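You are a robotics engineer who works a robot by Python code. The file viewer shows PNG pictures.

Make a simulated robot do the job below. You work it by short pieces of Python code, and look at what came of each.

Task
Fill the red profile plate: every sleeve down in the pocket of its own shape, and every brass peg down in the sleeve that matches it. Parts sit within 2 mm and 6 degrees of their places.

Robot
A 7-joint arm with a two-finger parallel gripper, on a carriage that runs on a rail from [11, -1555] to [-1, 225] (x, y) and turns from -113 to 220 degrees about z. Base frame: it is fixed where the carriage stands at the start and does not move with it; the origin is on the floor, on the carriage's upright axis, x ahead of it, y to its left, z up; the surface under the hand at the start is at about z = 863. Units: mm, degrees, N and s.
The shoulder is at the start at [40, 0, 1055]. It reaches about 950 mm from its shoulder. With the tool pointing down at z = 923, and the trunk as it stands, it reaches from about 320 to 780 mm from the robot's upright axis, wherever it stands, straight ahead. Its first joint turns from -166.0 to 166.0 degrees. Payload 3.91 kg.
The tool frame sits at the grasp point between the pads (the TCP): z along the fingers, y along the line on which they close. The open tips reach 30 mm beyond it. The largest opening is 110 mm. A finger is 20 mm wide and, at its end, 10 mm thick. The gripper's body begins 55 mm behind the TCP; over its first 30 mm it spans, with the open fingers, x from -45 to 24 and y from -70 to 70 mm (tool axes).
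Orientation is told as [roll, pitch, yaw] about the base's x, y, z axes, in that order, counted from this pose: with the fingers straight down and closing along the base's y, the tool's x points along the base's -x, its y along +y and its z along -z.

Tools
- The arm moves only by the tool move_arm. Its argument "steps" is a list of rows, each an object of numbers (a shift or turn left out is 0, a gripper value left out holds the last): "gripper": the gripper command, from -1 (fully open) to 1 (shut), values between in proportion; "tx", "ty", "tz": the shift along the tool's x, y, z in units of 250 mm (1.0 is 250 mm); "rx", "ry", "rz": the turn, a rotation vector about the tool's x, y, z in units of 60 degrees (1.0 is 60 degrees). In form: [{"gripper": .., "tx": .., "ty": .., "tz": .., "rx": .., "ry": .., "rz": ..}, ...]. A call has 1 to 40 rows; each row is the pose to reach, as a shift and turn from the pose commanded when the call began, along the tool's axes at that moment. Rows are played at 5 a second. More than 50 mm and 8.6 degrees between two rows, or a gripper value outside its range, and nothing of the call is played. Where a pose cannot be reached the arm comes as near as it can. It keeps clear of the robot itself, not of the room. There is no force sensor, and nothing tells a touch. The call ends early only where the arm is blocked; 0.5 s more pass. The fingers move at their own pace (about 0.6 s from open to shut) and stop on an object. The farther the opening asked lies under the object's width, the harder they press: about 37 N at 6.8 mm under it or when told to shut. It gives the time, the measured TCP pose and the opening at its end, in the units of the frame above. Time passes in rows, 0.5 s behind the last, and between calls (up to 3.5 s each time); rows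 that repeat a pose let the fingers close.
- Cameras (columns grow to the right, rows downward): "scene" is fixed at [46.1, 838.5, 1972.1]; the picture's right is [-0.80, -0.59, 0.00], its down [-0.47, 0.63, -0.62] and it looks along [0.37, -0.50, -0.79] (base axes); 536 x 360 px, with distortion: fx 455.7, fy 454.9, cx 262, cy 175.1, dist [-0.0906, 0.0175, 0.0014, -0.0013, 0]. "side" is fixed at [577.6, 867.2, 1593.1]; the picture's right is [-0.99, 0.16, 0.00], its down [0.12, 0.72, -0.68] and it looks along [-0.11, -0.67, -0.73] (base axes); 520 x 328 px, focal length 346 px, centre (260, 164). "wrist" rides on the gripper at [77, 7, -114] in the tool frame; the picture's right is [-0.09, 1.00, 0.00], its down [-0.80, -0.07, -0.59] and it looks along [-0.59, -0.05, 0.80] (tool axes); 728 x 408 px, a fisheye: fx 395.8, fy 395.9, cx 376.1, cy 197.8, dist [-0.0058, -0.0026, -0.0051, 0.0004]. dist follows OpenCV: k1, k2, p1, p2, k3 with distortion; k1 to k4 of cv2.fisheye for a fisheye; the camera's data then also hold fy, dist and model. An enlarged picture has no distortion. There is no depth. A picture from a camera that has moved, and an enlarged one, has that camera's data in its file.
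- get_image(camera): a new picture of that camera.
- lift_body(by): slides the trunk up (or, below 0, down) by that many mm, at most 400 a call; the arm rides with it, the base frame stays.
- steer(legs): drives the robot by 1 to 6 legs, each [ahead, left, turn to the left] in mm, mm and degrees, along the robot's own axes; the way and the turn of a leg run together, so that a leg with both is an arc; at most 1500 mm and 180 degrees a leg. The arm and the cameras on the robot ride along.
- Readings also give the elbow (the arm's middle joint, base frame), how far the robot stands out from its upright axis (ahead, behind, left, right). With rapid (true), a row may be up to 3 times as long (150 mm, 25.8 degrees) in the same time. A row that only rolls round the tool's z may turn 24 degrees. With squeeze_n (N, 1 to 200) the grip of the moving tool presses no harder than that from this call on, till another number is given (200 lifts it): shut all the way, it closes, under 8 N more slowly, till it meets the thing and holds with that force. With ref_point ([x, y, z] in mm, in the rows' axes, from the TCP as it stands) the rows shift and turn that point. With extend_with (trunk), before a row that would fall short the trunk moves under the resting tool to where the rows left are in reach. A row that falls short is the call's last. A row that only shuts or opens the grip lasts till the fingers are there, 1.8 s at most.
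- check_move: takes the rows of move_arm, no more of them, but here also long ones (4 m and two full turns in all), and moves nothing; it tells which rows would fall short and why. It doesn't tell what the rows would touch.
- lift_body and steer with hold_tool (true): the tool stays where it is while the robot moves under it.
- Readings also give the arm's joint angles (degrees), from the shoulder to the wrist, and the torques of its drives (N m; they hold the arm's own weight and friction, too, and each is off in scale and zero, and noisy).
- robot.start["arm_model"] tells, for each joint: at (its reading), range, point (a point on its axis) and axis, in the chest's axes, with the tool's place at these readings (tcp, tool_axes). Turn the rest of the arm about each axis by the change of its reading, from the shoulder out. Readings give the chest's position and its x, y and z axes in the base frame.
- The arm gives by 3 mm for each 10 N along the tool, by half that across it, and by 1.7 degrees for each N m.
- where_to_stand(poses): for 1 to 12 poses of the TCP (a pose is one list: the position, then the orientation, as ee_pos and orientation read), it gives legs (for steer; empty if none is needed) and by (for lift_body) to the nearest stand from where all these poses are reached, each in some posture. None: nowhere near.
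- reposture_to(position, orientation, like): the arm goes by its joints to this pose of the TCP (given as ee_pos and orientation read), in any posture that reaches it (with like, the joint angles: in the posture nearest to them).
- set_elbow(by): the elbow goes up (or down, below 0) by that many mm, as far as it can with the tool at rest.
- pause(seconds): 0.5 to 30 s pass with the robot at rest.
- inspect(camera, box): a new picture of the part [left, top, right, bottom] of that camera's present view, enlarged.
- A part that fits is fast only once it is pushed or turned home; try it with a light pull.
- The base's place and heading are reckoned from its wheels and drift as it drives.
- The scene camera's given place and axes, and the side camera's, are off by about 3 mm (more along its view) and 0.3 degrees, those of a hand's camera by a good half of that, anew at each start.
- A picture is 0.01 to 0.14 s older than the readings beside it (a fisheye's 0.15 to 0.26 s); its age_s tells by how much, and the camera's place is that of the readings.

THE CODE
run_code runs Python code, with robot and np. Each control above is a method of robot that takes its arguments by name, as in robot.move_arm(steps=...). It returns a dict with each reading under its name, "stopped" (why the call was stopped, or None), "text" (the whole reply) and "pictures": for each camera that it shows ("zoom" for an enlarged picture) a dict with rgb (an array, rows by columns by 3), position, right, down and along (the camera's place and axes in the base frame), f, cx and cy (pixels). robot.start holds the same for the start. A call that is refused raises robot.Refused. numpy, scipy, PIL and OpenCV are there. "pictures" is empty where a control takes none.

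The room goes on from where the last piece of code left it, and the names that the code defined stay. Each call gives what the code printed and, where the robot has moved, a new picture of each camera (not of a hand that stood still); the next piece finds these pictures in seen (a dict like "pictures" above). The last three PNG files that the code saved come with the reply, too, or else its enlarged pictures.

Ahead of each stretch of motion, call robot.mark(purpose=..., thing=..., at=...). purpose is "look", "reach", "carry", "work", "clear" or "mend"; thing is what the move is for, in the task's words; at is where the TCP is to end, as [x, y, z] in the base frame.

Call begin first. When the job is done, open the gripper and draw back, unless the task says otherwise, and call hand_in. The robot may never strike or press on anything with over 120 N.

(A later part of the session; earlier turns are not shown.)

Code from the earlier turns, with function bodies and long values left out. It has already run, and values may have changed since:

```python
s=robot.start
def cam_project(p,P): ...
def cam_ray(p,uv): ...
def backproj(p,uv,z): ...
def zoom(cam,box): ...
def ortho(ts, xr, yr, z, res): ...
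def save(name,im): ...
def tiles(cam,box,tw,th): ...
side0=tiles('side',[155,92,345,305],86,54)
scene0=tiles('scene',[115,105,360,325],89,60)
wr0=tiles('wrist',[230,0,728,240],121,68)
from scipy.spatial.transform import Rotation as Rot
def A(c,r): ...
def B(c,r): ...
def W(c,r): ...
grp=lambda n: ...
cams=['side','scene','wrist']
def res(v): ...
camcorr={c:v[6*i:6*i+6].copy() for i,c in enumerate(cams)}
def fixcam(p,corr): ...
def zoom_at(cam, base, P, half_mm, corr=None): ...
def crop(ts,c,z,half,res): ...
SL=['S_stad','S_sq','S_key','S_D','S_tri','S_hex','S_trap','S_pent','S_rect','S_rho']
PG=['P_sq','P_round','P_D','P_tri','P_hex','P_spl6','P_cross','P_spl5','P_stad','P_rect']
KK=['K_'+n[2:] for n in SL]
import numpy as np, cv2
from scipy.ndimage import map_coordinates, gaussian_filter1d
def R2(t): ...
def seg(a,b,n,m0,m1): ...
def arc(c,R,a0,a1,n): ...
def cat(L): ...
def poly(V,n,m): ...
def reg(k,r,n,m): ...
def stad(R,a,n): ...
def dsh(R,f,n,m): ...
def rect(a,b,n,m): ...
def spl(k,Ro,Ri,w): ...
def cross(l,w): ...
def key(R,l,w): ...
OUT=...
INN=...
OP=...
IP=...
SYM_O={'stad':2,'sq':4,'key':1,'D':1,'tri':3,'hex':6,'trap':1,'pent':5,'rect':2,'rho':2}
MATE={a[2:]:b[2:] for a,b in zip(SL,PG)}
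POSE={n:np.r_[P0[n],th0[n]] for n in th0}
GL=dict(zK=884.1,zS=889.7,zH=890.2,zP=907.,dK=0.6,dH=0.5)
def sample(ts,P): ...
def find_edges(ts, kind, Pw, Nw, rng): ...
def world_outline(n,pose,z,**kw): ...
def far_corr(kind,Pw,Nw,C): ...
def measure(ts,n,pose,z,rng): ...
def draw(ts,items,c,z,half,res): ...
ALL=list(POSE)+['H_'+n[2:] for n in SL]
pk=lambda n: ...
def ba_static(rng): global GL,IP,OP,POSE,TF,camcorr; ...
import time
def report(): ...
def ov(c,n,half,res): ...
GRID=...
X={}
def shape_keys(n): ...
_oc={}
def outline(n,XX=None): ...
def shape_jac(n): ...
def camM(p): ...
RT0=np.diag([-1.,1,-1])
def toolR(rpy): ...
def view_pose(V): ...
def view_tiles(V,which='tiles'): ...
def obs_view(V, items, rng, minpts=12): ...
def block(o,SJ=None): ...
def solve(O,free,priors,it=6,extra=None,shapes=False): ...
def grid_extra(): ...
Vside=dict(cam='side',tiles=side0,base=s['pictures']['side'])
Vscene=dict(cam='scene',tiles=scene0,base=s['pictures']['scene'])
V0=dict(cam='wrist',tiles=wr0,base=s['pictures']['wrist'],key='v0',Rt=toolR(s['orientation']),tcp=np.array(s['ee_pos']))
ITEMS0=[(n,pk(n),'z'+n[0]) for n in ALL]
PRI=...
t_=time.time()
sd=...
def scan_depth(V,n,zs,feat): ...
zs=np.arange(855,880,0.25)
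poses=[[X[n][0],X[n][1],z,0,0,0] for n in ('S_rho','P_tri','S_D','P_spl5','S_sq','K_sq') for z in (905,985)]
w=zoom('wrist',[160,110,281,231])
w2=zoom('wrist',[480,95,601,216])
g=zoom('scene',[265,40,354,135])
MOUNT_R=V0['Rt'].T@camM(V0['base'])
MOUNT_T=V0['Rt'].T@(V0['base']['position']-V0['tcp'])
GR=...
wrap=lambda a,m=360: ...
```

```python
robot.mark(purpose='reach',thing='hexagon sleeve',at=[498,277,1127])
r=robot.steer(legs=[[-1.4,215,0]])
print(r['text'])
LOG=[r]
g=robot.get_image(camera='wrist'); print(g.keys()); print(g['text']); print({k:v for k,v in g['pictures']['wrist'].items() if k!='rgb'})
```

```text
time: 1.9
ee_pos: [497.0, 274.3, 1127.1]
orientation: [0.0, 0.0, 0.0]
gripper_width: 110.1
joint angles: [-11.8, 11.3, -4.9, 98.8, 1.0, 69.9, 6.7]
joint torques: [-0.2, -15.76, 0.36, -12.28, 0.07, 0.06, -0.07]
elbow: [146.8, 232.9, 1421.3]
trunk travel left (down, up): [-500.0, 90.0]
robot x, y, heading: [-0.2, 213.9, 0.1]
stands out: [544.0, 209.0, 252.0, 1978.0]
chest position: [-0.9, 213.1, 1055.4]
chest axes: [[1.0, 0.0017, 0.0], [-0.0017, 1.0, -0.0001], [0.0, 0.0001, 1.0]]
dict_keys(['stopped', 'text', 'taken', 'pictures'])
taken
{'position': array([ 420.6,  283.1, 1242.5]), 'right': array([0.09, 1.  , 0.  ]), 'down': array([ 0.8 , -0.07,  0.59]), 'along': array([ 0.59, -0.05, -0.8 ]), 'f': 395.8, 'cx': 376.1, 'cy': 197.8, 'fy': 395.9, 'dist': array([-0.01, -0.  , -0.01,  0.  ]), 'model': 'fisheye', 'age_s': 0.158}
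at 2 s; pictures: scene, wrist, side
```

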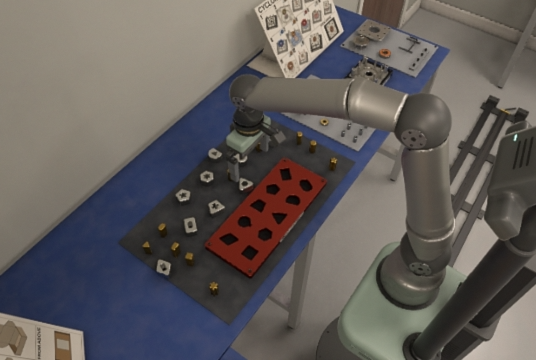

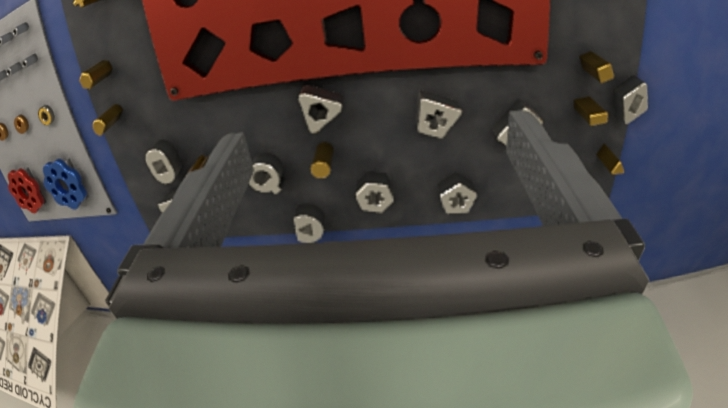

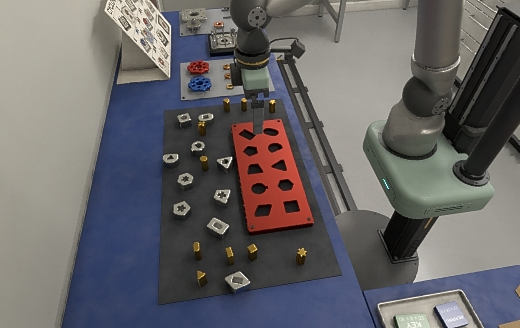

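```python
CAM_T=np.array([77.15,6.35,-114.])
VIEWS={'v0':V0}; V0['w']=110.
def tool_pose(V):
    C,M=view_pose(V); Re=Rot.from_rotvec(np.radians(X[V['key']][3:])).as_matrix(); R=Re@V['Rt']
    tip=C+M@(MOUNT_R.T@(np.array([0,0,30.])-CAM_T))
    return tip-R@[0,0,30.],R
def rpy(R): return Rot.from_matrix(R@RT0).as_euler('xyz',degrees=True)
STATE={n:'mat' for n in SL+PG}
def zkey(n):
    st=STATE.get(pk(n),'mat'); return 'z'+n[0]+('2' if st=='in' else '')
def solids():
    out=[]
    for n,st in STATE.items():
        if st=='held': continue
        out.append((n,X[n][:2],12.5 if n[0]=='P' else 26,X[zkey(n)][0]+1))
    return out
def occluded(V,n,Pw,held=None):
    C,M=view_pose(V); t=np.linspace(0,1,120)[None,:,None]**2; L=Pw[:,None,:]+t*(C-Pw)[:,None,:]
    bad=np.zeros(len(Pw),bool)
    if V['cam']=='wrist':
        p,R=tool_pose(V); Q=(L-p)@R; w=V['w']/2; ay=np.abs(Q[...,1]); m=1.2
        fin=(np.abs(Q[...,0])<10+m)&(Q[...,2]<30+m)&(Q[...,2]>-60)&(ay>w-m)&(ay<w+np.where(Q[...,2]>10,11,18)+m)
        body=(Q[...,2]<-53)&(Q[...,2]>-110)&(Q[...,0]<26)&(ay<75)
        bad|=(fin|body).any(1)
    S_=solids()+([held] if held else [])
    for m_,c,r_,zt in S_:
        if m_==pk(n): continue
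        if STATE.get(m_)=='in' and m_[0]=='P' and n[0]=='S' and MATE[n[2:]]==m_[2:]: r_=11.5
        k=(np.linalg.norm(L[...,:2]-c,axis=-1)<r_)&(L[...,2]<zt)
        bad|=k.any(1)
    return bad
def obs_view(V,items,rng,minpts=12):
    ts=view_tiles(V); C,M=view_pose(V); out=[]
    for n,pk_,zk in items:
        i,Q=measure(ts,n,X[pk_],X[zk][0],rng)
        if len(i)<minpts: continue
        k=~occluded(V,n,Q,V.get('held')); i=i[k];Q=Q[k]
        if len(i)>=minpts: out.append(dict(V=V,n=n,pk=pk_,zk=zk,i=i,d=(Q-C)@M))
    return out
def static_items():
    it=[]
    for n in ALL:
        nm=n[2:]
        if n[0]=='K':
            if STATE['S_'+nm]!='in': it.append((n,n,'zK'))
        elif STATE[pk(n)]!='held':
            if n[0]=='H' and STATE['P_'+MATE[nm]]=='in': continue
            it.append((n,pk(n),zkey(n)))
    return it
def capture(w,extra=(),maxd=520):
    b=robot.get_image(camera='wrist')['pictures']['wrist']
    key_='v%d'%len(VIEWS); Rt=camM(b)@MOUNT_R.T
    V=dict(cam='wrist',base=b,key=key_,Rt=Rt,tcp=b['position']-Rt@CAM_T,w=w,tiles=[]); X[key_]=np.zeros(6); VIEWS[key_]=V
    bb=view_tiles(V,'base')[0]; V['items']=[]; done=set()
    for P,half in extra:
        z=zoom_at('wrist',bb,P,half); V['tiles'].append(z)
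    for it in static_items():
        n,pk_,zk=it; P=np.r_[X[pk_][:2],X[zk][0]]; uv=cam_project(bb,P)
        if not(15<uv[0]<713 and 0<uv[1]<330) or np.linalg.norm(P-bb['position'])>maxd: continue
        Pw,_=world_outline(n,X[pk_],X[zk][0])
        if occluded(V,n,Pw).mean()>0.7: continue
        V['items'].append(it)
        if pk_ in done: continue
        done.add(pk_); z=zoom_at('wrist',bb,P,(19 if n[0]=='P' else 33))
        if z is not None: V['tiles'].append(z)
    return V
VPRI=(0,np.r_[1,1,1,.3,.3,.3])
def localize(V,rngs=(2.5,1.2,0.7),items=None):
    for rng in rngs:
        O=obs_view(V,items or V['items'],rng)
        sd=solve(O,[V['key']],{V['key']:VPRI},it=5)
    V['O']=O; V['sd']=sd[V['key']]
    rs=np.concatenate([block(o)[0] for o in O]); p,R=tool_pose(V)
    print(V['key'],'n',len(O),len(rs),'mad %.3f'%np.median(np.abs(rs)),'corr',X[V['key']],'sd',V['sd'],'\n   tool',p,rpy(R))
    return p,R
V0['items']=ITEMS0
V1=capture(110); print(len(V1['tiles']))
localize(V1)
localize(V0)
```

```text
19
v1 n 27 2884 mad 0.059 corr [-0.56 -1.51  0.01 -0.1  -0.02  0.05] sd [0.04 0.03 0.02 0.   0.01 0.  ] 
   tool [ 497.59  273.56 1128.39] [-0.02  0.03 -0.03]
v0 n 34 3413 mad 0.063 corr [ 0.07 -0.11  0.01 -0.04  0.05 -0.02] sd [0.04 0.03 0.03 0.01 0.01 0.  ] 
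   tool [ 498.91   61.05 1128.35] [-0.04  0.05 -0.12]
at 2 s; pictures: 094_zoom.png, 095_zoom.png, 096_zoom.png
```

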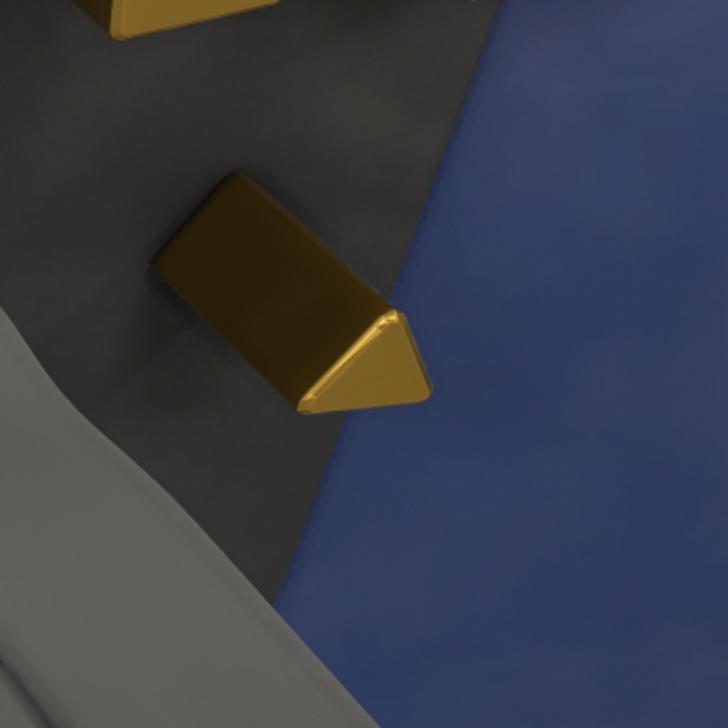

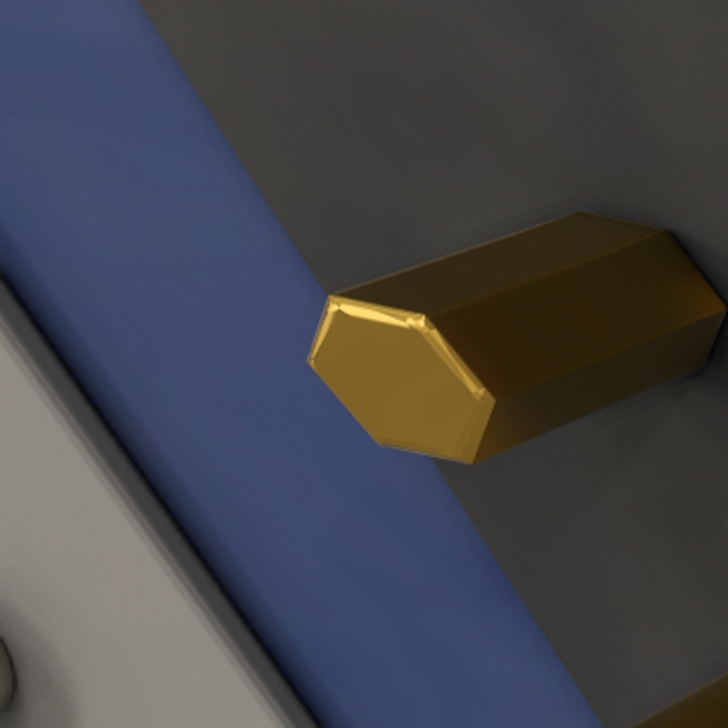

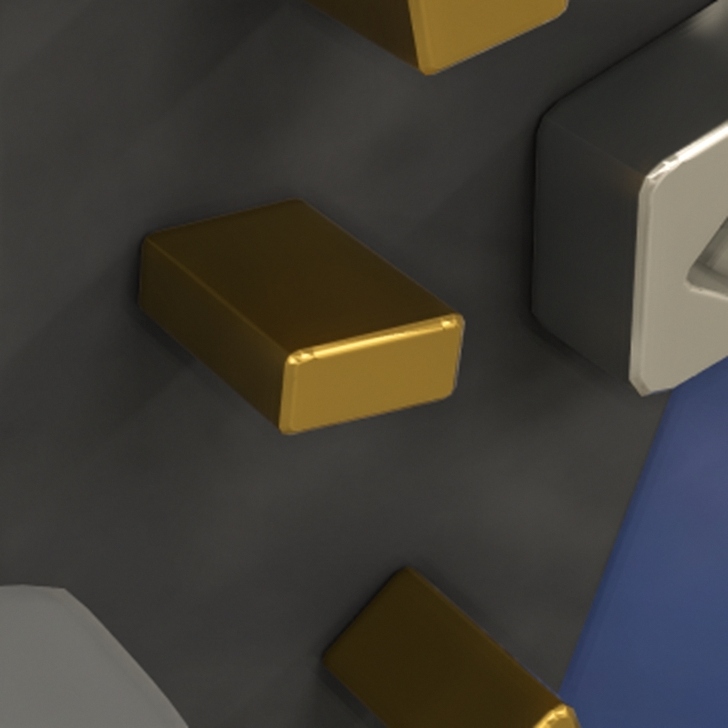

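```python
p1,R1=tool_pose(V1)
CMD=dict(p=p1.copy(),R=toolR([0,0,0]),w=110.)
gv=lambda w:float(np.clip(1-2*w/110.,-1,1))
def mkrows(poses):
    rows=[]
    for p,R,w in poses:
        t=CMD['R'].T@(p-CMD['p'])/250; rv=np.degrees(Rot.from_matrix(CMD['R'].T@R).as_rotvec())/60
        rows.append(dict(gripper=gv(w),tx=float(t[0]),ty=float(t[1]),tz=float(t[2]),rx=float(rv[0]),ry=float(rv[1]),rz=float(rv[2])))
    return rows
def play(poses,**kw):
    assert len(poses)<=40,len(poses)
    r=robot.move_arm(steps=mkrows(poses),**kw); LOG.append(r)
    CMD['p'],CMD['R'],CMD['w']=np.array(poses[-1][0]),poses[-1][1],poses[-1][2]
    print('rows',len(poses),'t',r['time'],'stopped',r['stopped'],'cmd',CMD['p'],rpy(CMD['R']),'read',r['ee_pos'],r['orientation'],'w',r['gripper_width'],'\n   q',r['joint angles'],'tq',r['joint torques'])
    if r['stopped'] or 'short' in r['text']: print(r['text'])
    return r
def smooth(x): x=np.clip(x,0,1); return x*x*(3-2*x)
def plan(pts,R1,w1=None,blend=40,s0=0,s1=0,ws=(0,0),vmax=44,acc=13,vend=3,slow_start=0,slow_end=0,vslow=9):
    # pts: way points after the present one. The turn runs from s0 mm after the start to s1 mm before the end; ws likewise for the opening
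    P=[CMD['p']]+[np.array(p,float) for p in pts]; D=[P[0]]
    for i in range(1,len(P)-1):
        a,b,c=P[i-1],P[i],P[i+1]; la=np.linalg.norm(b-a); lc=np.linalg.norm(c-b)
        bl=blend[i-1] if np.ndim(blend) else (blend,blend)
        ra=min(bl[0],la*(0.98 if i==1 else .5)); rc=min(bl[1],lc*(0.98 if i==len(P)-2 else .5))
        A_=b+(a-b)/la*ra; C_=b+(c-b)/lc*rc
        for t in np.linspace(0,1,30): D.append((1-t)**2*A_+2*t*(1-t)*b+t*t*C_)
    D.append(P[-1]); D=np.array(D); S=np.r_[0,np.cumsum(np.linalg.norm(np.diff(D,axis=0),axis=1))]; L=S[-1]
    ss=np.linspace(0,L,600); Q=np.stack([np.interp(ss,S,D[:,k]) for k in range(3)],1)
    e0=rpy(CMD['R']); e1=rpy(R1); x=np.clip((ss-s0)/max(L-s0-s1,1e-6),0,1); f=0.5*smooth(x)+0.5*x
    ang=abs(e1[2]-e0[2]); ds=ss[1]
    v=np.minimum(vmax,7.8/np.maximum(np.gradient(f,ds)*ang,1e-6))
    T=np.gradient(Q,ds,axis=0); kap=gaussian_filter1d(np.linalg.norm(np.gradient(T,ds,axis=0),axis=1),8)
    v=np.minimum(v,np.sqrt(1.6*acc/np.maximum(kap,1e-6)))
    v[ss<slow_start]=np.minimum(v[ss<slow_start],vslow); v[ss>L-slow_end]=np.minimum(v[ss>L-slow_end],vslow)
    v[0]=min(v[0],3); v[-1]=min(v[-1],vend)
    for i in range(1,600): v[i]=min(v[i],np.sqrt(v[i-1]**2+2*acc*ds))
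    for i in range(598,-1,-1): v[i]=min(v[i],np.sqrt(v[i+1]**2+2*acc*0.8*ds))
    tt=np.r_[0,np.cumsum(ds/((v[1:]+v[:-1])/2))]; n=int(np.ceil(tt[-1])); out=[]
    w1=CMD['w'] if w1 is None else w1
    for k in range(1,n+1):
        sk=np.interp(tt[-1]*k/n,tt,ss); fk=np.interp(sk,ss,f)
        wk=CMD['w']+(w1-CMD['w'])*np.clip((sk-ws[0])/max(L-ws[0]-ws[1],1e-6),0,1)
        out.append((np.array([np.interp(sk,ss,Q[:,j]) for j in range(3)]),toolR(e0+(e1-e0)*fk),wk))
    return out
TOP=lambda n:X[zkey(n)][0]+(0.95 if n[0]=='S' else 0.9)
n='S_hex'; yaw=X[n][2]; tgt=np.r_[X[n][:2],TOP(n)+30+12]
ps=plan([tgt+[0,0,55],tgt],toolR([0,0,yaw]),56,blend=50,s1=30,ws=(0,60))
print(np.array([np.r_[p,rpy(R)[2],w] for p,R,w in ps]))
print(robot.check_move(steps=mkrows(ps))['text'])
robot.mark(purpose='reach',thing='hexagon sleeve',at=[float(a) for a in tgt-[0,0,22]])
r=play(ps)
V=capture(56); localize(V)
save('x.png',np.zeros((8,8,3),np.uint8))
```

```text
[[ 504.72  272.85 1122.87    0.31  107.8 ]
 [ 521.5   271.17 1109.89    1.27  102.61]
 [ 547.95  268.53 1089.43    3.27   94.44]
 [ 581.33  265.2  1063.61    6.37   84.13]
 [ 615.    261.83 1037.55    9.7    73.72]
 [ 648.49  258.49 1011.29   12.78   63.32]
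 [ 671.24  256.21  982.21   14.9    56.  ]
 [ 679.87  255.35  956.31   15.8    56.  ]
 [ 681.61  255.18  938.81   15.8    56.  ]
 [ 681.65  255.17  930.99   15.8    56.  ]]
every row is in reach
rows 10 t 4.4 stopped None cmd [681.65 255.17 930.99] [ 0.   0.  15.8] read [680.7, 257.6, 930.4] [-0.1, -0.1, 15.8] w 56.3 
   q [-4.9, 48.8, -1.8, 70.4, 1.4, 60.7, -12.6] tq [0.07, -26.44, 0.01, -11.77, 0.06, 0.16, -0.04]
v2 n 8 785 mad 0.054 corr [-0.87  1.12  0.97 -0.15 -0.04  0.03] sd [0.03 0.05 0.03 0.02 0.03 0.01] 
   tool [681.2  257.42 931.03] [-0.23 -0.07 15.58]
at 4 s; pictures: scene, wrist, side, x.png
```

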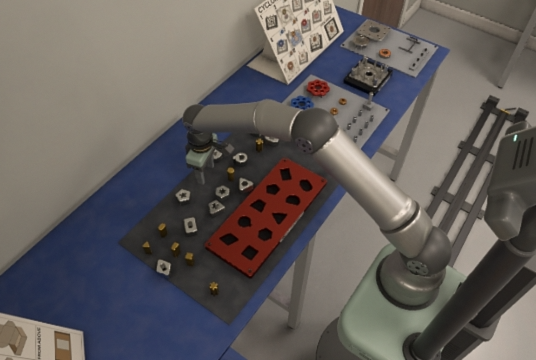

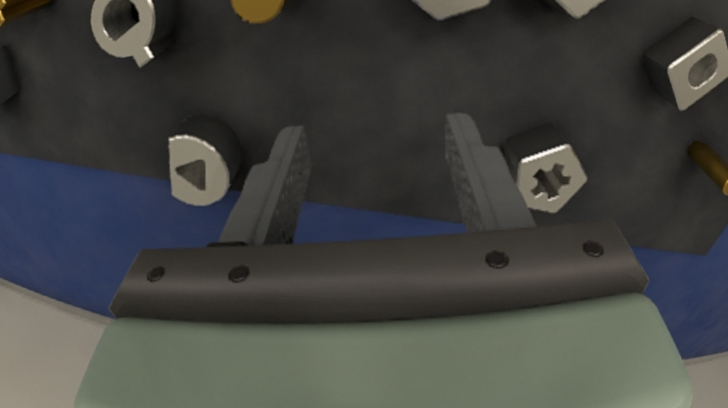

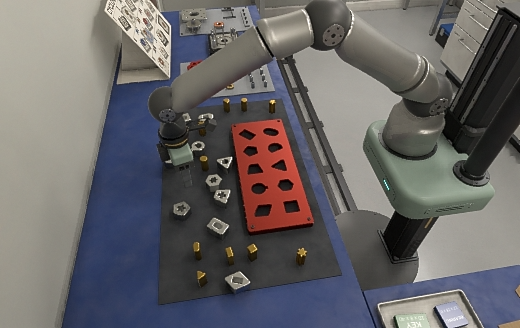

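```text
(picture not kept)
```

```python
def fixed_view(cam,box=None):
    box=box or {'side':[155,92,345,305],'scene':[115,105,360,325]}[cam]
    tw,th={'side':(86,54),'scene':(89,60)}[cam]
    return dict(cam=cam,tiles=tiles(cam,box,tw,th),base=s['pictures'][cam])
Vs=fixed_view('side'); Vc=fixed_view('scene')
def overview(V,name,z=889,res=0.6):
    ts=view_tiles(V); im=ortho(ts,(350,770),(-90,610),z,res).copy(); C=ts[0]['position']
    for n,pk_,zk in static_items():
        Pw,_=world_outline(n,X[pk_],X[zk][0]); Q=C+(Pw-C)*((z-C[2])/(Pw[:,2]-C[2]))[:,None]
        for q in Q[::3]: im[int(np.clip(round((q[0]-350)/res),0,im.shape[0]-1)),int(np.clip(round((q[1]+90)/res),0,im.shape[1]-1))]=(0,255,0)
    save(name,im)
overview(Vs,'a.png'); overview(Vc,'b.png')
```

```text
at 4 s; pictures: a.png, b.png
```

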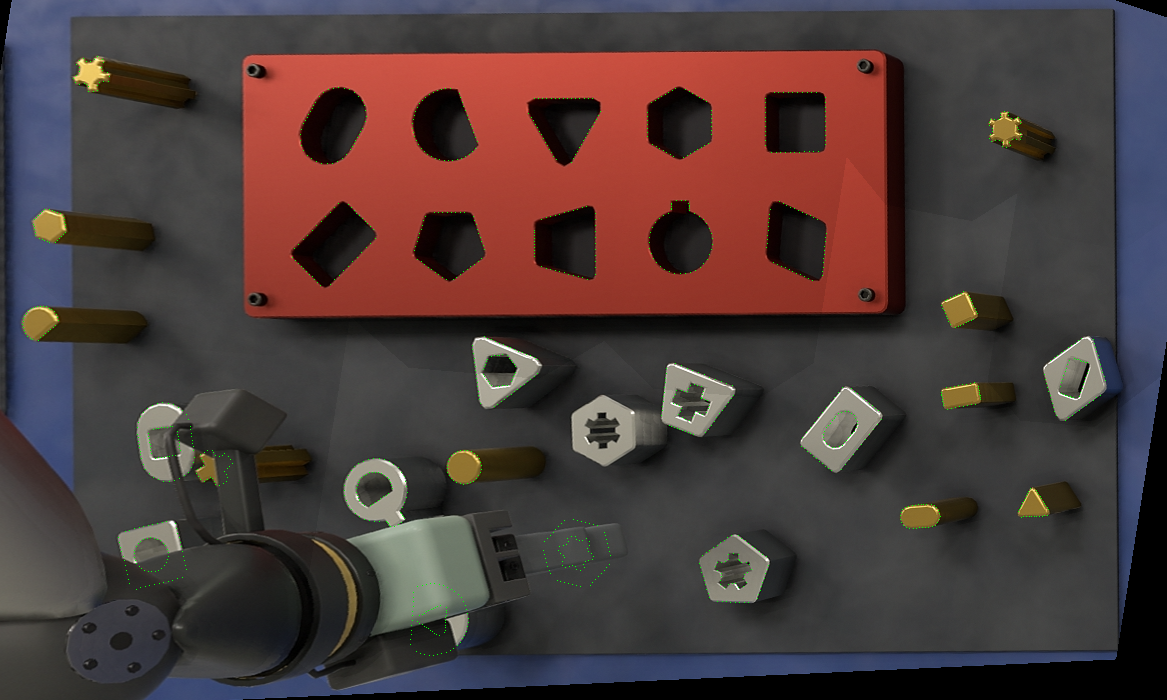

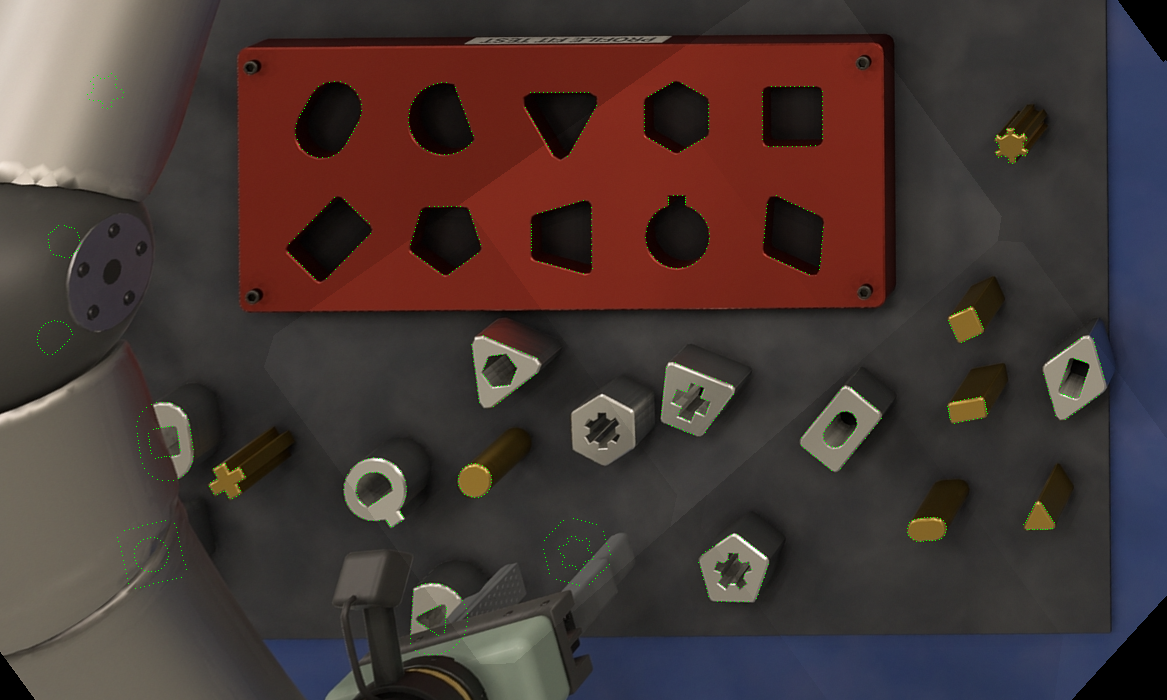

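```python
def refit(n,Vs_,rngs=(2.5,1.2,0.8),zfree=False):
    its=[(n,n,zkey(n))]+([('H_'+n[2:],n,zkey('H_'+n[2:]))] if n[0]=='S' else [])
    for rng in rngs:
        O=sum([obs_view(V,its,rng) for V in Vs_],[]); sd=solve(O,[n],{},it=4)
    rs=np.concatenate([block(o)[0] for o in O]); print(n,X[n],'n',len(rs),'mad %.3f'%np.median(np.abs(rs)),sd[n])
def finger_clear(n,c,yaw,w,ztip):
    # least gap between the fingers' footprints and the other parts
    R=R2(yaw); best=(99,None)
    for m,st in STATE.items():
        if m==n or st=='held' or TOP(m)<ztip-2: continue
        th=10 if TOP(m)-ztip<20 else 17
        P,_=world_outline(m,X[m],0); Q=(P[:,:2]-c[:2])@R
        dx=np.maximum(np.abs(Q[:,0])-10,0); dy=np.maximum(np.abs(np.abs(Q[:,1])-(w/2+th/2))-th/2,0)
        d=np.hypot(dx,dy).min()
        if d<best[0]: best=(round(float(d),1),m)
    return best
X['S_hex']=np.array([608,272,1.]); refit('S_hex',[Vs,Vc])
n='S_hex'
for yaw in (-60,0,60): print(yaw,finger_clear(n,X[n],X[n][2]+yaw,52,879))
yaw=X[n][2]-60
OFF=np.array([-0.45,2.25,0.04])   # true minus commanded
tgt=np.r_[X[n][:2],TOP(n)+30+10]-OFF
mid=(CMD['p']+tgt)/2; mid[2]=955
ps=plan([mid,tgt],toolR([0,0,yaw]),52,blend=60,s1=5)
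robot.mark(purpose='reach',thing='hexagon sleeve',at=[float(a) for a in tgt-[0,0,20]])
r=play(ps)
V=capture(52); p,R=localize(V); V['cmd']=(CMD['p'].copy(),CMD['R']); print('true-cmd',p-CMD['p'],rpy(R)-rpy(CMD['R']))
VIEWS['v2']['cmd']=(np.array([681.65,255.17,930.99]),toolR([0,0,15.8]))
def show(V,items,c,z,half=40,res=0.12):
    return draw(view_tiles(V),[(world_outline(n,X[pk_],X[zk][0])[0],(0,255,0)) for n,pk_,zk in items],c,z,half,res)
save('a.png',show(V,[('S_hex','S_hex','zS'),('H_hex','S_hex','zH')],X[n],888))
```

```text
S_hex [608.07 271.17   2.04] n 457 mad 0.108 [0.04 0.04 0.29]
-60 (14.7, 'S_tri')
0 (0.0, 'S_trap')
60 (11.0, 'S_trap')
rows 11 t 7.2 stopped None cmd [608.52 268.92 928.95] [  0.     0.   -57.96] read [608.3, 271.0, 928.3] [0.1, 0.0, -58.0] w 52.5 
   q [-18.2, 40.0, -18.2, 89.9, 14.7, 52.4, 53.0] tq [0.45, -23.28, -1.82, -10.42, 0.07, 0.12, -0.14]
v3 n 12 1002 mad 0.086 corr [ 1.51  1.67 -0.69 -0.05  0.1   0.03] sd [0.03 0.02 0.03 0.01 0.02 0.01] 
   tool [608.49 271.36 928.67] [ -0.04   0.07 -58.03]
true-cmd [-0.04  2.45 -0.29] [-0.04  0.07 -0.07]
at 7 s; pictures: scene, wrist, side, a.png
```

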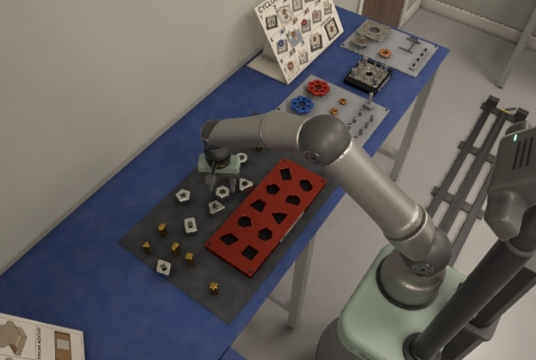

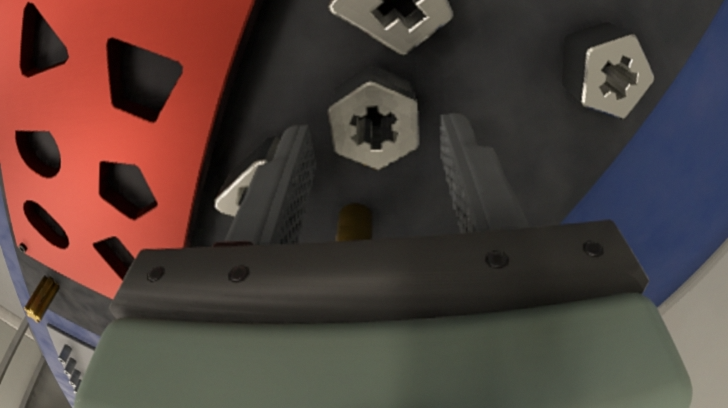

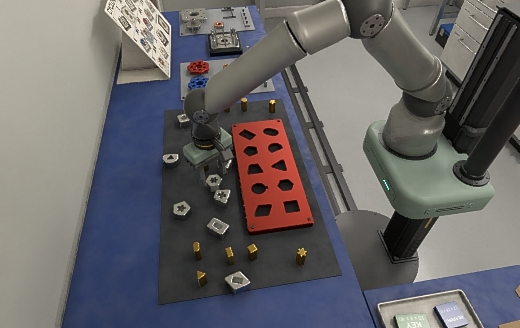

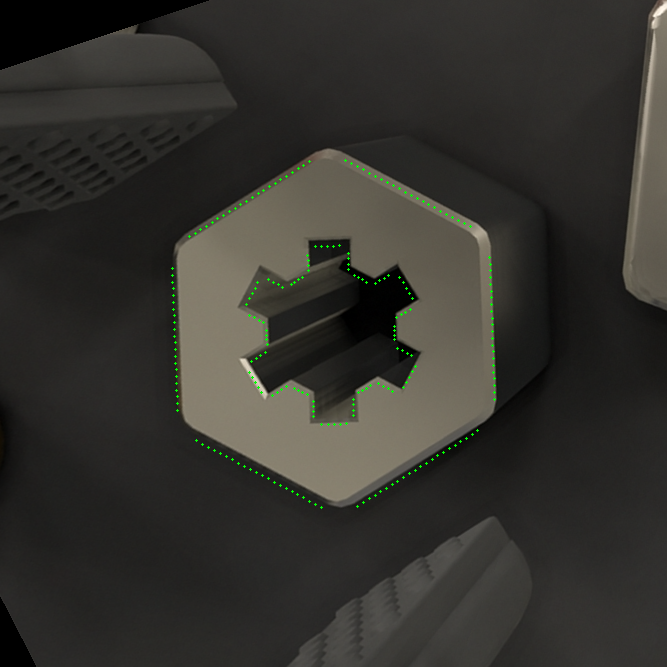

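```python
V3=VIEWS['v3']
for o in V3['O']:
    r_=block(o)[0]; print(o['n'],len(r_),np.round(np.median(r_),2),np.round(np.median(np.abs(r_)),2))
ts=view_tiles(V3)
save('a.png',np.hstack([crop(ts,X['S_hex'],889,25,0.07),crop(ts,X['K_trap'],883,25,0.07)]))
def strips(V,n,pk_,z,rng=3):
    ts=view_tiles(V); Pw,Nw=world_outline(n,X[pk_],z); t=np.arange(-rng,rng,0.025)
    S,_=sample(ts,Pw[:,None,:]+t[None,:,None]*Nw[:,None,:]); S=np.nan_to_num(S); S[::4,len(t)//2]=(0,255,0)
    return cv2.resize(S.astype(np.uint8),(len(t),560),interpolation=cv2.INTER_NEAREST)
save('b.png',np.hstack([strips(V3,'S_hex','S_hex',889),strips(V3,'H_hex','S_hex',889),strips(V3,'K_trap','K_trap',883.1),strips(V3,'S_pent','S_pent',889),strips(V1,'P_round','P_round',907),strips(V0,'P_hex','P_hex',907)]))
```

```text
S_hex 48 -0.53 0.54
S_trap 72 -0.04 0.06
S_pent 105 -0.05 0.09
K_stad 118 0.05 0.1
K_D 119 -0.02 0.08
K_tri 56 0.08 0.09
K_trap 96 -0.18 0.18
K_pent 120 -0.02 0.06
P_spl5 57 -0.01 0.15
H_hex 49 0.15 0.46
H_trap 77 0.01 0.03
H_pent 85 0.02 0.08
at 7 s; pictures: a.png, b.png
```

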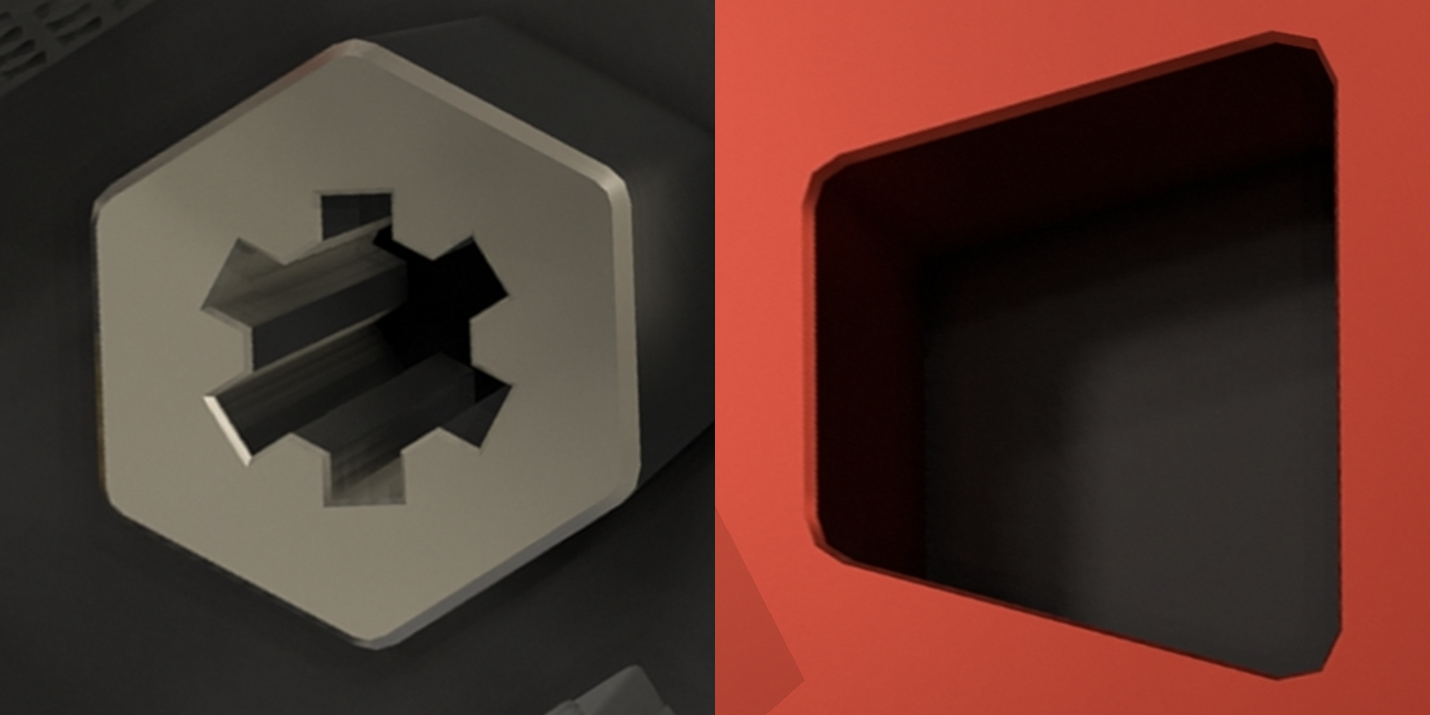

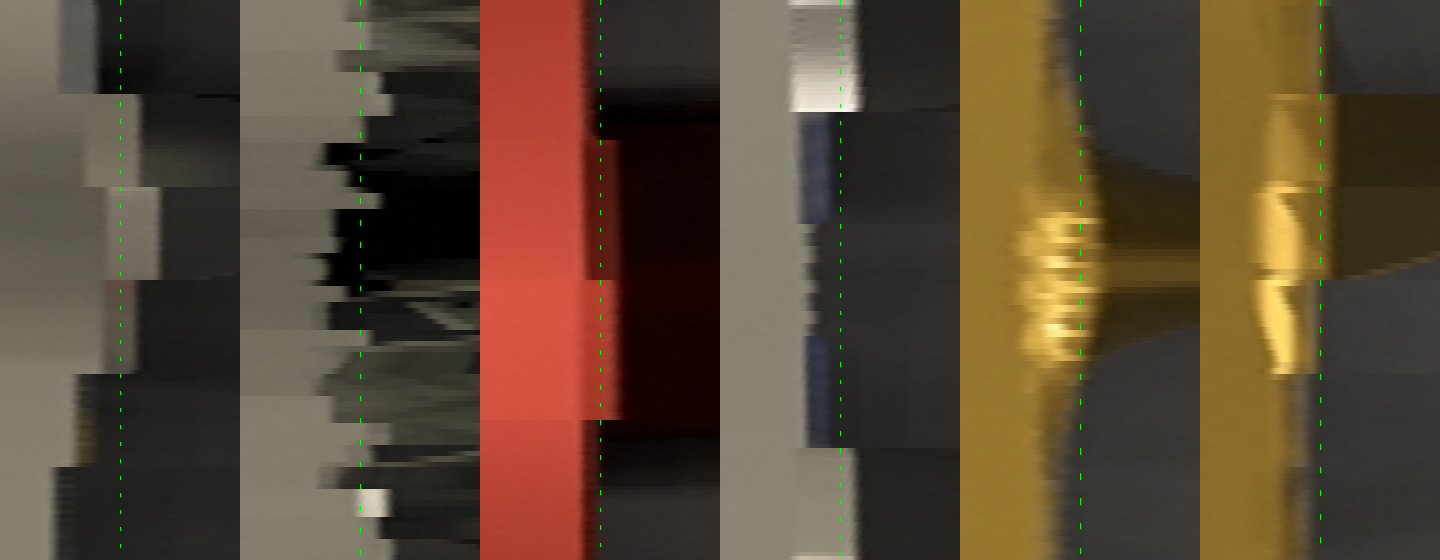

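```python
def offs(fam,nm,p,d):
    p=np.array(p,float)
    if nm=='stad': return p+[d,0]
    if nm=='trap':
        a=np.arctan((p[1]-p[2])/(2*p[0])); return p+[d,d/np.cos(a)+d*np.tan(a),d/np.cos(a)-d*np.tan(a)]
    if nm=='rho': return p*(1+d*np.hypot(*p)/(p[0]*p[1]))
    return p+d
CH={'K':0.5,'S':0.95,'H':0.45,'P':0.9}
_oc.clear()
def outline(n,XX=None):
    XX=XX or X
    key_=(n,)+tuple(np.concatenate([XX[k] for k in shape_keys(n)]))
    if key_ in _oc: return _oc[key_]
    k,nm=n[0],n[2:]
    if k=='S': o=OUT[nm](offs('o',nm,XX['o_'+nm],-CH['S']))
    elif k=='P': o=INN[nm](offs('i',nm,XX['i_'+nm],-CH['P']))
    elif k=='K': P,N=OUT[nm](offs('o',nm,XX['o_'+nm],XX['dK'][0])); o=P,-N
    else: m=MATE[nm]; P,N=INN[m](offs('i',m,XX['i_'+m],XX['dH'][0])); o=P+[XX['h_'+nm][0],0],-N
    if len(_oc)>5000: _oc.clear()
    _oc[key_]=o; return o
X['zK']=np.array([883.1]);X['zS']=np.array([889.05]);X['zP']=np.array([906.95]);X['dK']=np.array([0.8]);X['dH']=np.array([0.7])
def zkey(n):
    st=STATE.get(pk(n),'mat'); k='S' if n[0]=='H' else n[0]; return 'z'+k+('2' if st=='in' else '')
TOP=lambda n:X[zkey(n)][0]
def find_top(ts,kind,Pw,Nw,rng):
    C=ts[0]['position']; st=0.025; fine=rng<=1.0
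    t=np.arange(-rng-0.45,rng+1.6,st)
    S,which=sample(ts,Pw[:,None,:]+t[None,:,None]*Nw[:,None,:]); ok=which>=0; S=np.nan_to_num(S)
    # size of a picture element along the normal
    px=np.zeros(len(Pw))+0.2
    for i,p in enumerate(ts):
        k=which==i
        if k.any():
            D=Pw[k]-C; nd=(Nw[k]*D).sum(1)/D[:,2]; px[k]=np.linalg.norm(D,axis=1)/min(p['f'],2400)*np.sqrt(1+nd*nd)
    face=S[:,:12].mean(1)
    if kind=='K': ok&=(face[:,0]>1.8*face[:,1])&(face[:,0]>35)
    elif kind=='P': ok&=(face[:,0]>1.7*face[:,2])&(face[:,0]>50)&(face[:,0]<1.6*face[:,1])
    else: ok&=(face.mean(1)>55)&(face[:,0]<1.45*face[:,2])&(face[:,0]>face[:,2])
    d=np.zeros(len(Pw))
    if ok.sum()<3: return d,ok&False
    lev=np.median(face[ok].sum(1)); ok&=(face.sum(1)>0.6*lev)&(face.sum(1)<1.45*lev)
    sg=max(0.6*np.median(px[ok]),0.06)
    G=np.linalg.norm(gaussian_filter1d(S,sg/st,axis=1,order=1),axis=2)*(sg/st)*2.5*1.3   # about the step's height
    wn=int(max(3.2*sg,0.25)/st)
    for i in np.where(ok)[0]:
        g=G[i]; pk_=np.where((g[1:-1]>=g[:-2])&(g[1:-1]>g[2:])&(g[1:-1]>(11 if fine else 18)))[0]+1
        pk_=[j for j in pk_ if t[j]>-rng and g[j]>0.3*g[j:j+wn+1].max()]
        if not pk_ or t[pk_[0]]>rng: ok[i]=False; continue
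        j=pk_[0]; d[i]=t[j]+st*0.5*(g[j-1]-g[j+1])/(g[j-1]-2*g[j]+g[j+1]-1e-9)
    return d,ok
def measure(ts,n,pose,z,rng):
    Pw,Nw=world_outline(n,pose,z)
    d,ok=find_top(ts,n[0],Pw,Nw,rng)
    return np.where(ok)[0],(Pw+Nw*d[:,None])[ok]
X['S_hex0']=np.array([681.65,255.17,15.8])
for k in ('v0','v1'):
    VIEWS[k]['items']=[(n,'S_hex0' if p_=='S_hex' else p_,'zS' if z=='zH' else z) for n,p_,z in VIEWS[k]['items']]
for k in ('v2','v3'):
    VIEWS[k]['items']=[(n,p_,'zS' if z=='zH' else z) for n,p_,z in VIEWS[k]['items'] if not(k=='v2' and p_=='S_hex')]
XP={k:v.copy() for k,v in X.items()}
SHAPES=[k for k in X if k[:2] in('o_','i_')]+['dK','dH','h_D']
def ba(views,rngs=(1.0,0.6),reobs=None,extra_free=()):
    for rng in rngs:
        for V in (views if reobs is None else reobs): V['O']=obs_view(V,V['items'],rng)
        O=sum([V['O'] for V in views],[])
        free=sorted({o['pk'] for o in O}|{o['zk'] for o in O}|set(KK))+SHAPES+['plate']+[V['key'] for V in views]+list(extra_free)
        pri={V['key']:VPRI for V in views}
        for k in free:
            if k in SHAPES and k not in('dK','dH'): pri[k]=(XP[k],0.15)
            elif k[:2] in('S_','P_','K_') and k in XP: pri[k]=(XP[k],np.r_[.3,.3,.4])
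        pri['zK']=(883.1,0.02); pri['plate']=(XP['plate'],np.r_[.02,.02,.01])
        sd=solve(O,free,pri,extra=grid_extra,shapes=True,it=5)
    for V in views:
        rs=np.concatenate([block(o)[0] for o in V['O']]); p,R=tool_pose(V)
        print(V['key'],len(rs),'mad %.3f'%np.median(np.abs(rs)),'out %.2f'%np.mean(np.abs(rs)>0.2),X[V['key']],*((p-V['cmd'][0],rpy(R)-rpy(V['cmd'][1])) if 'cmd' in V else ()))
    return sd
sd=ba(list(VIEWS.values()),rngs=(1.3,0.9,0.6))
for k in sd:
    if k[0]!='v': print(k,X[k],X[k]-XP[k],sd[k])
V=V3
save('b.png',np.hstack([strips(V3,'S_hex','S_hex',X['zS'][0]),strips(V3,'H_hex','S_hex',X['zS'][0]),strips(V3,'K_trap','K_trap',X['zK'][0]),strips(V3,'S_pent','S_pent',X['zS'][0]),strips(V1,'P_round','P_round',X['zP'][0]),strips(V0,'P_hex','P_hex',X['zP'][0])]))
```

```text
v0 3151 mad 0.074 out 0.19 [ 0.04 -0.27 -0.1  -0.03  0.06 -0.01]
v1 2858 mad 0.066 out 0.15 [-0.58 -1.25 -0.14 -0.15 -0.02  0.03]
v2 830 mad 0.043 out 0.05 [-0.84  0.97  0.81 -0.08 -0.15  0.06] [-0.43  2.1  -0.12] [-0.19 -0.19 -0.2 ]
v3 1352 mad 0.043 out 0.14 [ 1.39  1.72 -0.69 -0.09  0.06  0.02] [-0.15  2.5  -0.28] [-0.03  0.02 -0.08]
K_D [423.21 172.57 110.6 ] [ 0.   -0.   -0.06] [0.03 0.03 0.22]
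K_hex [422.19 312.59   0.4 ] [-0.02  0.04  0.02] [0.03 0.03 0.27]
K_key [494.2  313.1  180.29] [ 0.    0.04 -0.13] [0.03 0.03 0.12]
K_pent [495.2  173.09   0.44] [0.02 0.02 0.1 ] [0.03 0.03 0.11]
K_rect [495.68 103.07 -44.54] [-0.02 -0.03 -0.01] [0.04 0.03 0.1 ]
K_rho [493.68 383.07  30.5 ] [-0.03 -0.02  0.19] [0.04 0.03 0.13]
K_sq [421.7  382.57   0.37] [ 0.01 -0.02 -0.04] [0.04 0.03 0.22]
K_stad [423.69 102.59 -29.26] [-0.02  0.01 -0.27] [0.04 0.03 0.3 ]
K_trap [494.6  243.07  90.6 ] [-0.08 -0.01  0.23] [0.03 0.03 0.1 ]
K_tri [422.7  242.58   0.41] [0.02 0.01 0.06] [0.03 0.03 0.11]
P_D [545.07 -43.08  40.83] [ 0.17 -0.07 -0.03] [0.07 0.08 0.32]
P_cross [628.85  58.5   29.92] [-0.13 -0.03 -0.04] [0.08 0.06 0.27]
P_hex [487.74 -37.88  12.03] [ 0.23 -0.09 -0.09] [0.07 0.07 0.34]
P_rect [587.09 495.5  100.19] [ 0.09 -0.16 -0.13] [0.07 0.08 0.27]
P_round [628.86 204.79  -0.98] [0.18 0.02 0.  ] [0.06 0.06 0.4 ]
P_spl5 [398.49 -13.74   5.42] [ 0.03 -0.28 -0.05] [0.13 0.2  0.36]
P_sq [536.71 494.77  24.17] [ 0.14 -0.05 -0.06] [0.06 0.08 0.29]
P_stad [657.54 471.76  93.73] [ 0.04 -0.02  0.06] [0.09 0.13 0.36]
P_tri [651.3  538.01 182.61] [0.02 0.03 0.02] [0.09 0.11 0.28]
S_D [721.87 168.28 -93.67] [ 0.26 -0.05 -0.05] [0.07 0.06 0.14]
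S_hex [607.28 271.28   2.03] [-0.79  0.11 -0.01] [0.05 0.05 0.18]
S_hex0 [681.76 255.15  15.85] [ 0.11 -0.02  0.05] [0.06 0.05 0.18]
S_key [644.01 134.14  33.89] [ 0.19 -0.01 -0.08] [0.05 0.05 0.09]
S_pent [692.69 349.42 178.29] [ 0.15  0.03 -0.13] [0.06 0.05 0.11]
S_rect [607.63 413.85 -38.89] [0.24 0.04 0.14] [0.07 0.07 0.13]
S_rho [576.88 554.1  -19.16] [ 0.17 -0.09 -0.17] [0.07 0.09 0.14]
S_sq [682.76   0.14  13.77] [ 0.11 -0.12  0.05] [0.09 0.07 0.16]
S_stad [615.37   8.     8.45] [ 0.26 -0.08 -0.04] [0.07 0.06 0.18]
S_trap [591.38 324.35 158.62] [0.28 0.05 0.07] [0.04 0.04 0.09]
S_tri [572.36 209.23  97.51] [ 0.27 -0.06  0.  ] [0.04 0.04 0.1 ]
zK [883.1] [0.] [0.02]
zP [907.18] [0.23] [0.07]
zS [889.04] [-0.01] [0.06]
o_stad [15.95  7.67] [-0.01 -0.07] [0.03 0.04]
o_sq [17.63] [-0.05] [0.02]
o_key [18.84 24.45  4.87] [-0.   -0.17 -0.01] [0.01 0.04 0.02]
o_D [21.33 12.31] [-0.12  0.05] [0.02 0.04]
o_tri [14.91] [-0.06] [0.01]
o_hex [19.] [-0.05] [0.01]
o_trap [17.88 22.65 12.81] [-0.1  -0.34 -0.24] [0.02 0.04 0.04]
o_pent [18.56] [-0.08] [0.01]
o_rect [22.95 14.82] [-0.   -0.24] [0.02 0.02]
o_rho [29.79 20.92] [ 0.02 -0.09] [0.07 0.05]
i_sq [8.36] [-0.14] [0.02]
i_round [9.82] [-0.16] [0.03]
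i_D [10.27  5.91] [-0.23 -0.22] [0.02 0.04]
i_tri [6.13] [-0.16] [0.02]
i_hex [8.82] [-0.22] [0.02]
i_spl6 [10.21  7.19  1.98] [-0.15 -0.2  -0.16] [0.05 0.06 0.04]
i_cross [10.42  3.95] [-0.09 -0.07] [0.03 0.03]
i_spl5 [10.42  6.82  2.42] [-0.18 -0.22 -0.22] [0.05 0.05 0.04]
i_stad [6.75 4.72] [-0.02 -0.14] [0.04 0.07]
i_rect [10.92  6.11] [-0.08 -0.1 ] [0.03 0.03]
dK [0.8] [0.] [0.01]
dH [0.84] [0.14] [0.01]
h_D [-1.83] [0.25] [0.05]
plate [458.69 242.83   0.41] [-0.01  0.   -0.  ] [0.02 0.02 0.01]
at 7 s; pictures: b.png
```

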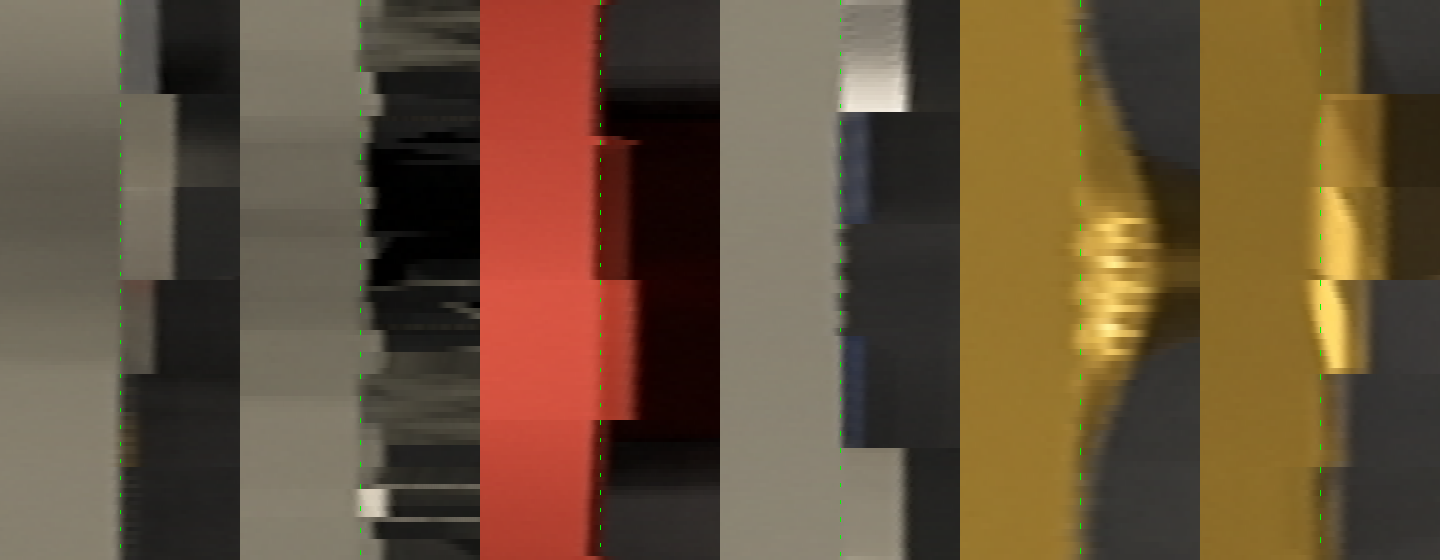

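```python
p,R=tool_pose(V3); OFF=p-CMD['p']
n='S_hex'; tgt=np.r_[X[n][:2],TOP(n)+20]-OFF
ps=plan([tgt],CMD['R'],vmax=10)
ps.append((ps[-1][0],ps[-1][1],0.))
robot.mark(purpose='reach',thing='hexagon sleeve',at=[float(a) for a in tgt])
r=play(ps)
def snap(w,extra=(),skip=()):
    V=capture(w,extra); V['cmd']=(CMD['p'].copy(),CMD['R'])
    V['items']=[it for it in V['items'] if it[1] not in skip]
    # start from the commanded pose, which is better than the noisy reading
    p,R=tool_pose(V); X[V['key']][:3]+=CMD['p']+OFF-p
    p,R=localize(V,rngs=(2.0,1.0,0.6)); print('   true-cmd',p-CMD['p'],rpy(R)-rpy(CMD['R']))
    return V
V=snap(r['gripper_width'],extra=[(np.r_[X[n][:2],TOP(n)-5],40)],skip=[n])
refit(n,[V],rngs=(1.5,0.8,0.5))
p,R=tool_pose(V); print('in tool',R.T@(np.r_[X[n][:2],TOP(n)]-p))
save('a.png',show(V,[('S_hex','S_hex','zS'),('H_hex','S_hex','zS')],X[n],889))
```

```text
rows 4 t 8.6 stopped None cmd [607.43 268.78 909.33] [  0.     0.   -57.96] read [606.9, 270.1, 907.5] [0.1, 0.0, -58.0] w 37.2 
   q [-17.8, 41.6, -17.7, 90.7, 15.3, 50.2, 52.5] tq [0.09, -23.81, -1.74, -10.34, 0.07, 0.09, -0.11]
v4 n 9 961 mad 0.052 corr [ 0.82  0.61  1.45 -0.05  0.05  0.16] sd [0.03 0.02 0.03 0.03 0.02 0.01] 
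   tool [607.54 269.77 909.01] [ -0.05   0.04 -58.03]
   true-cmd [ 0.11  0.99 -0.32] [-0.05  0.04 -0.08]
S_hex [606.59 270.85   2.04] n 149 mad 0.055 [0.04 0.03 0.27]
in tool [ 1.4  -0.22 19.97]
at 9 s; pictures: scene, wrist, side, a.png
```

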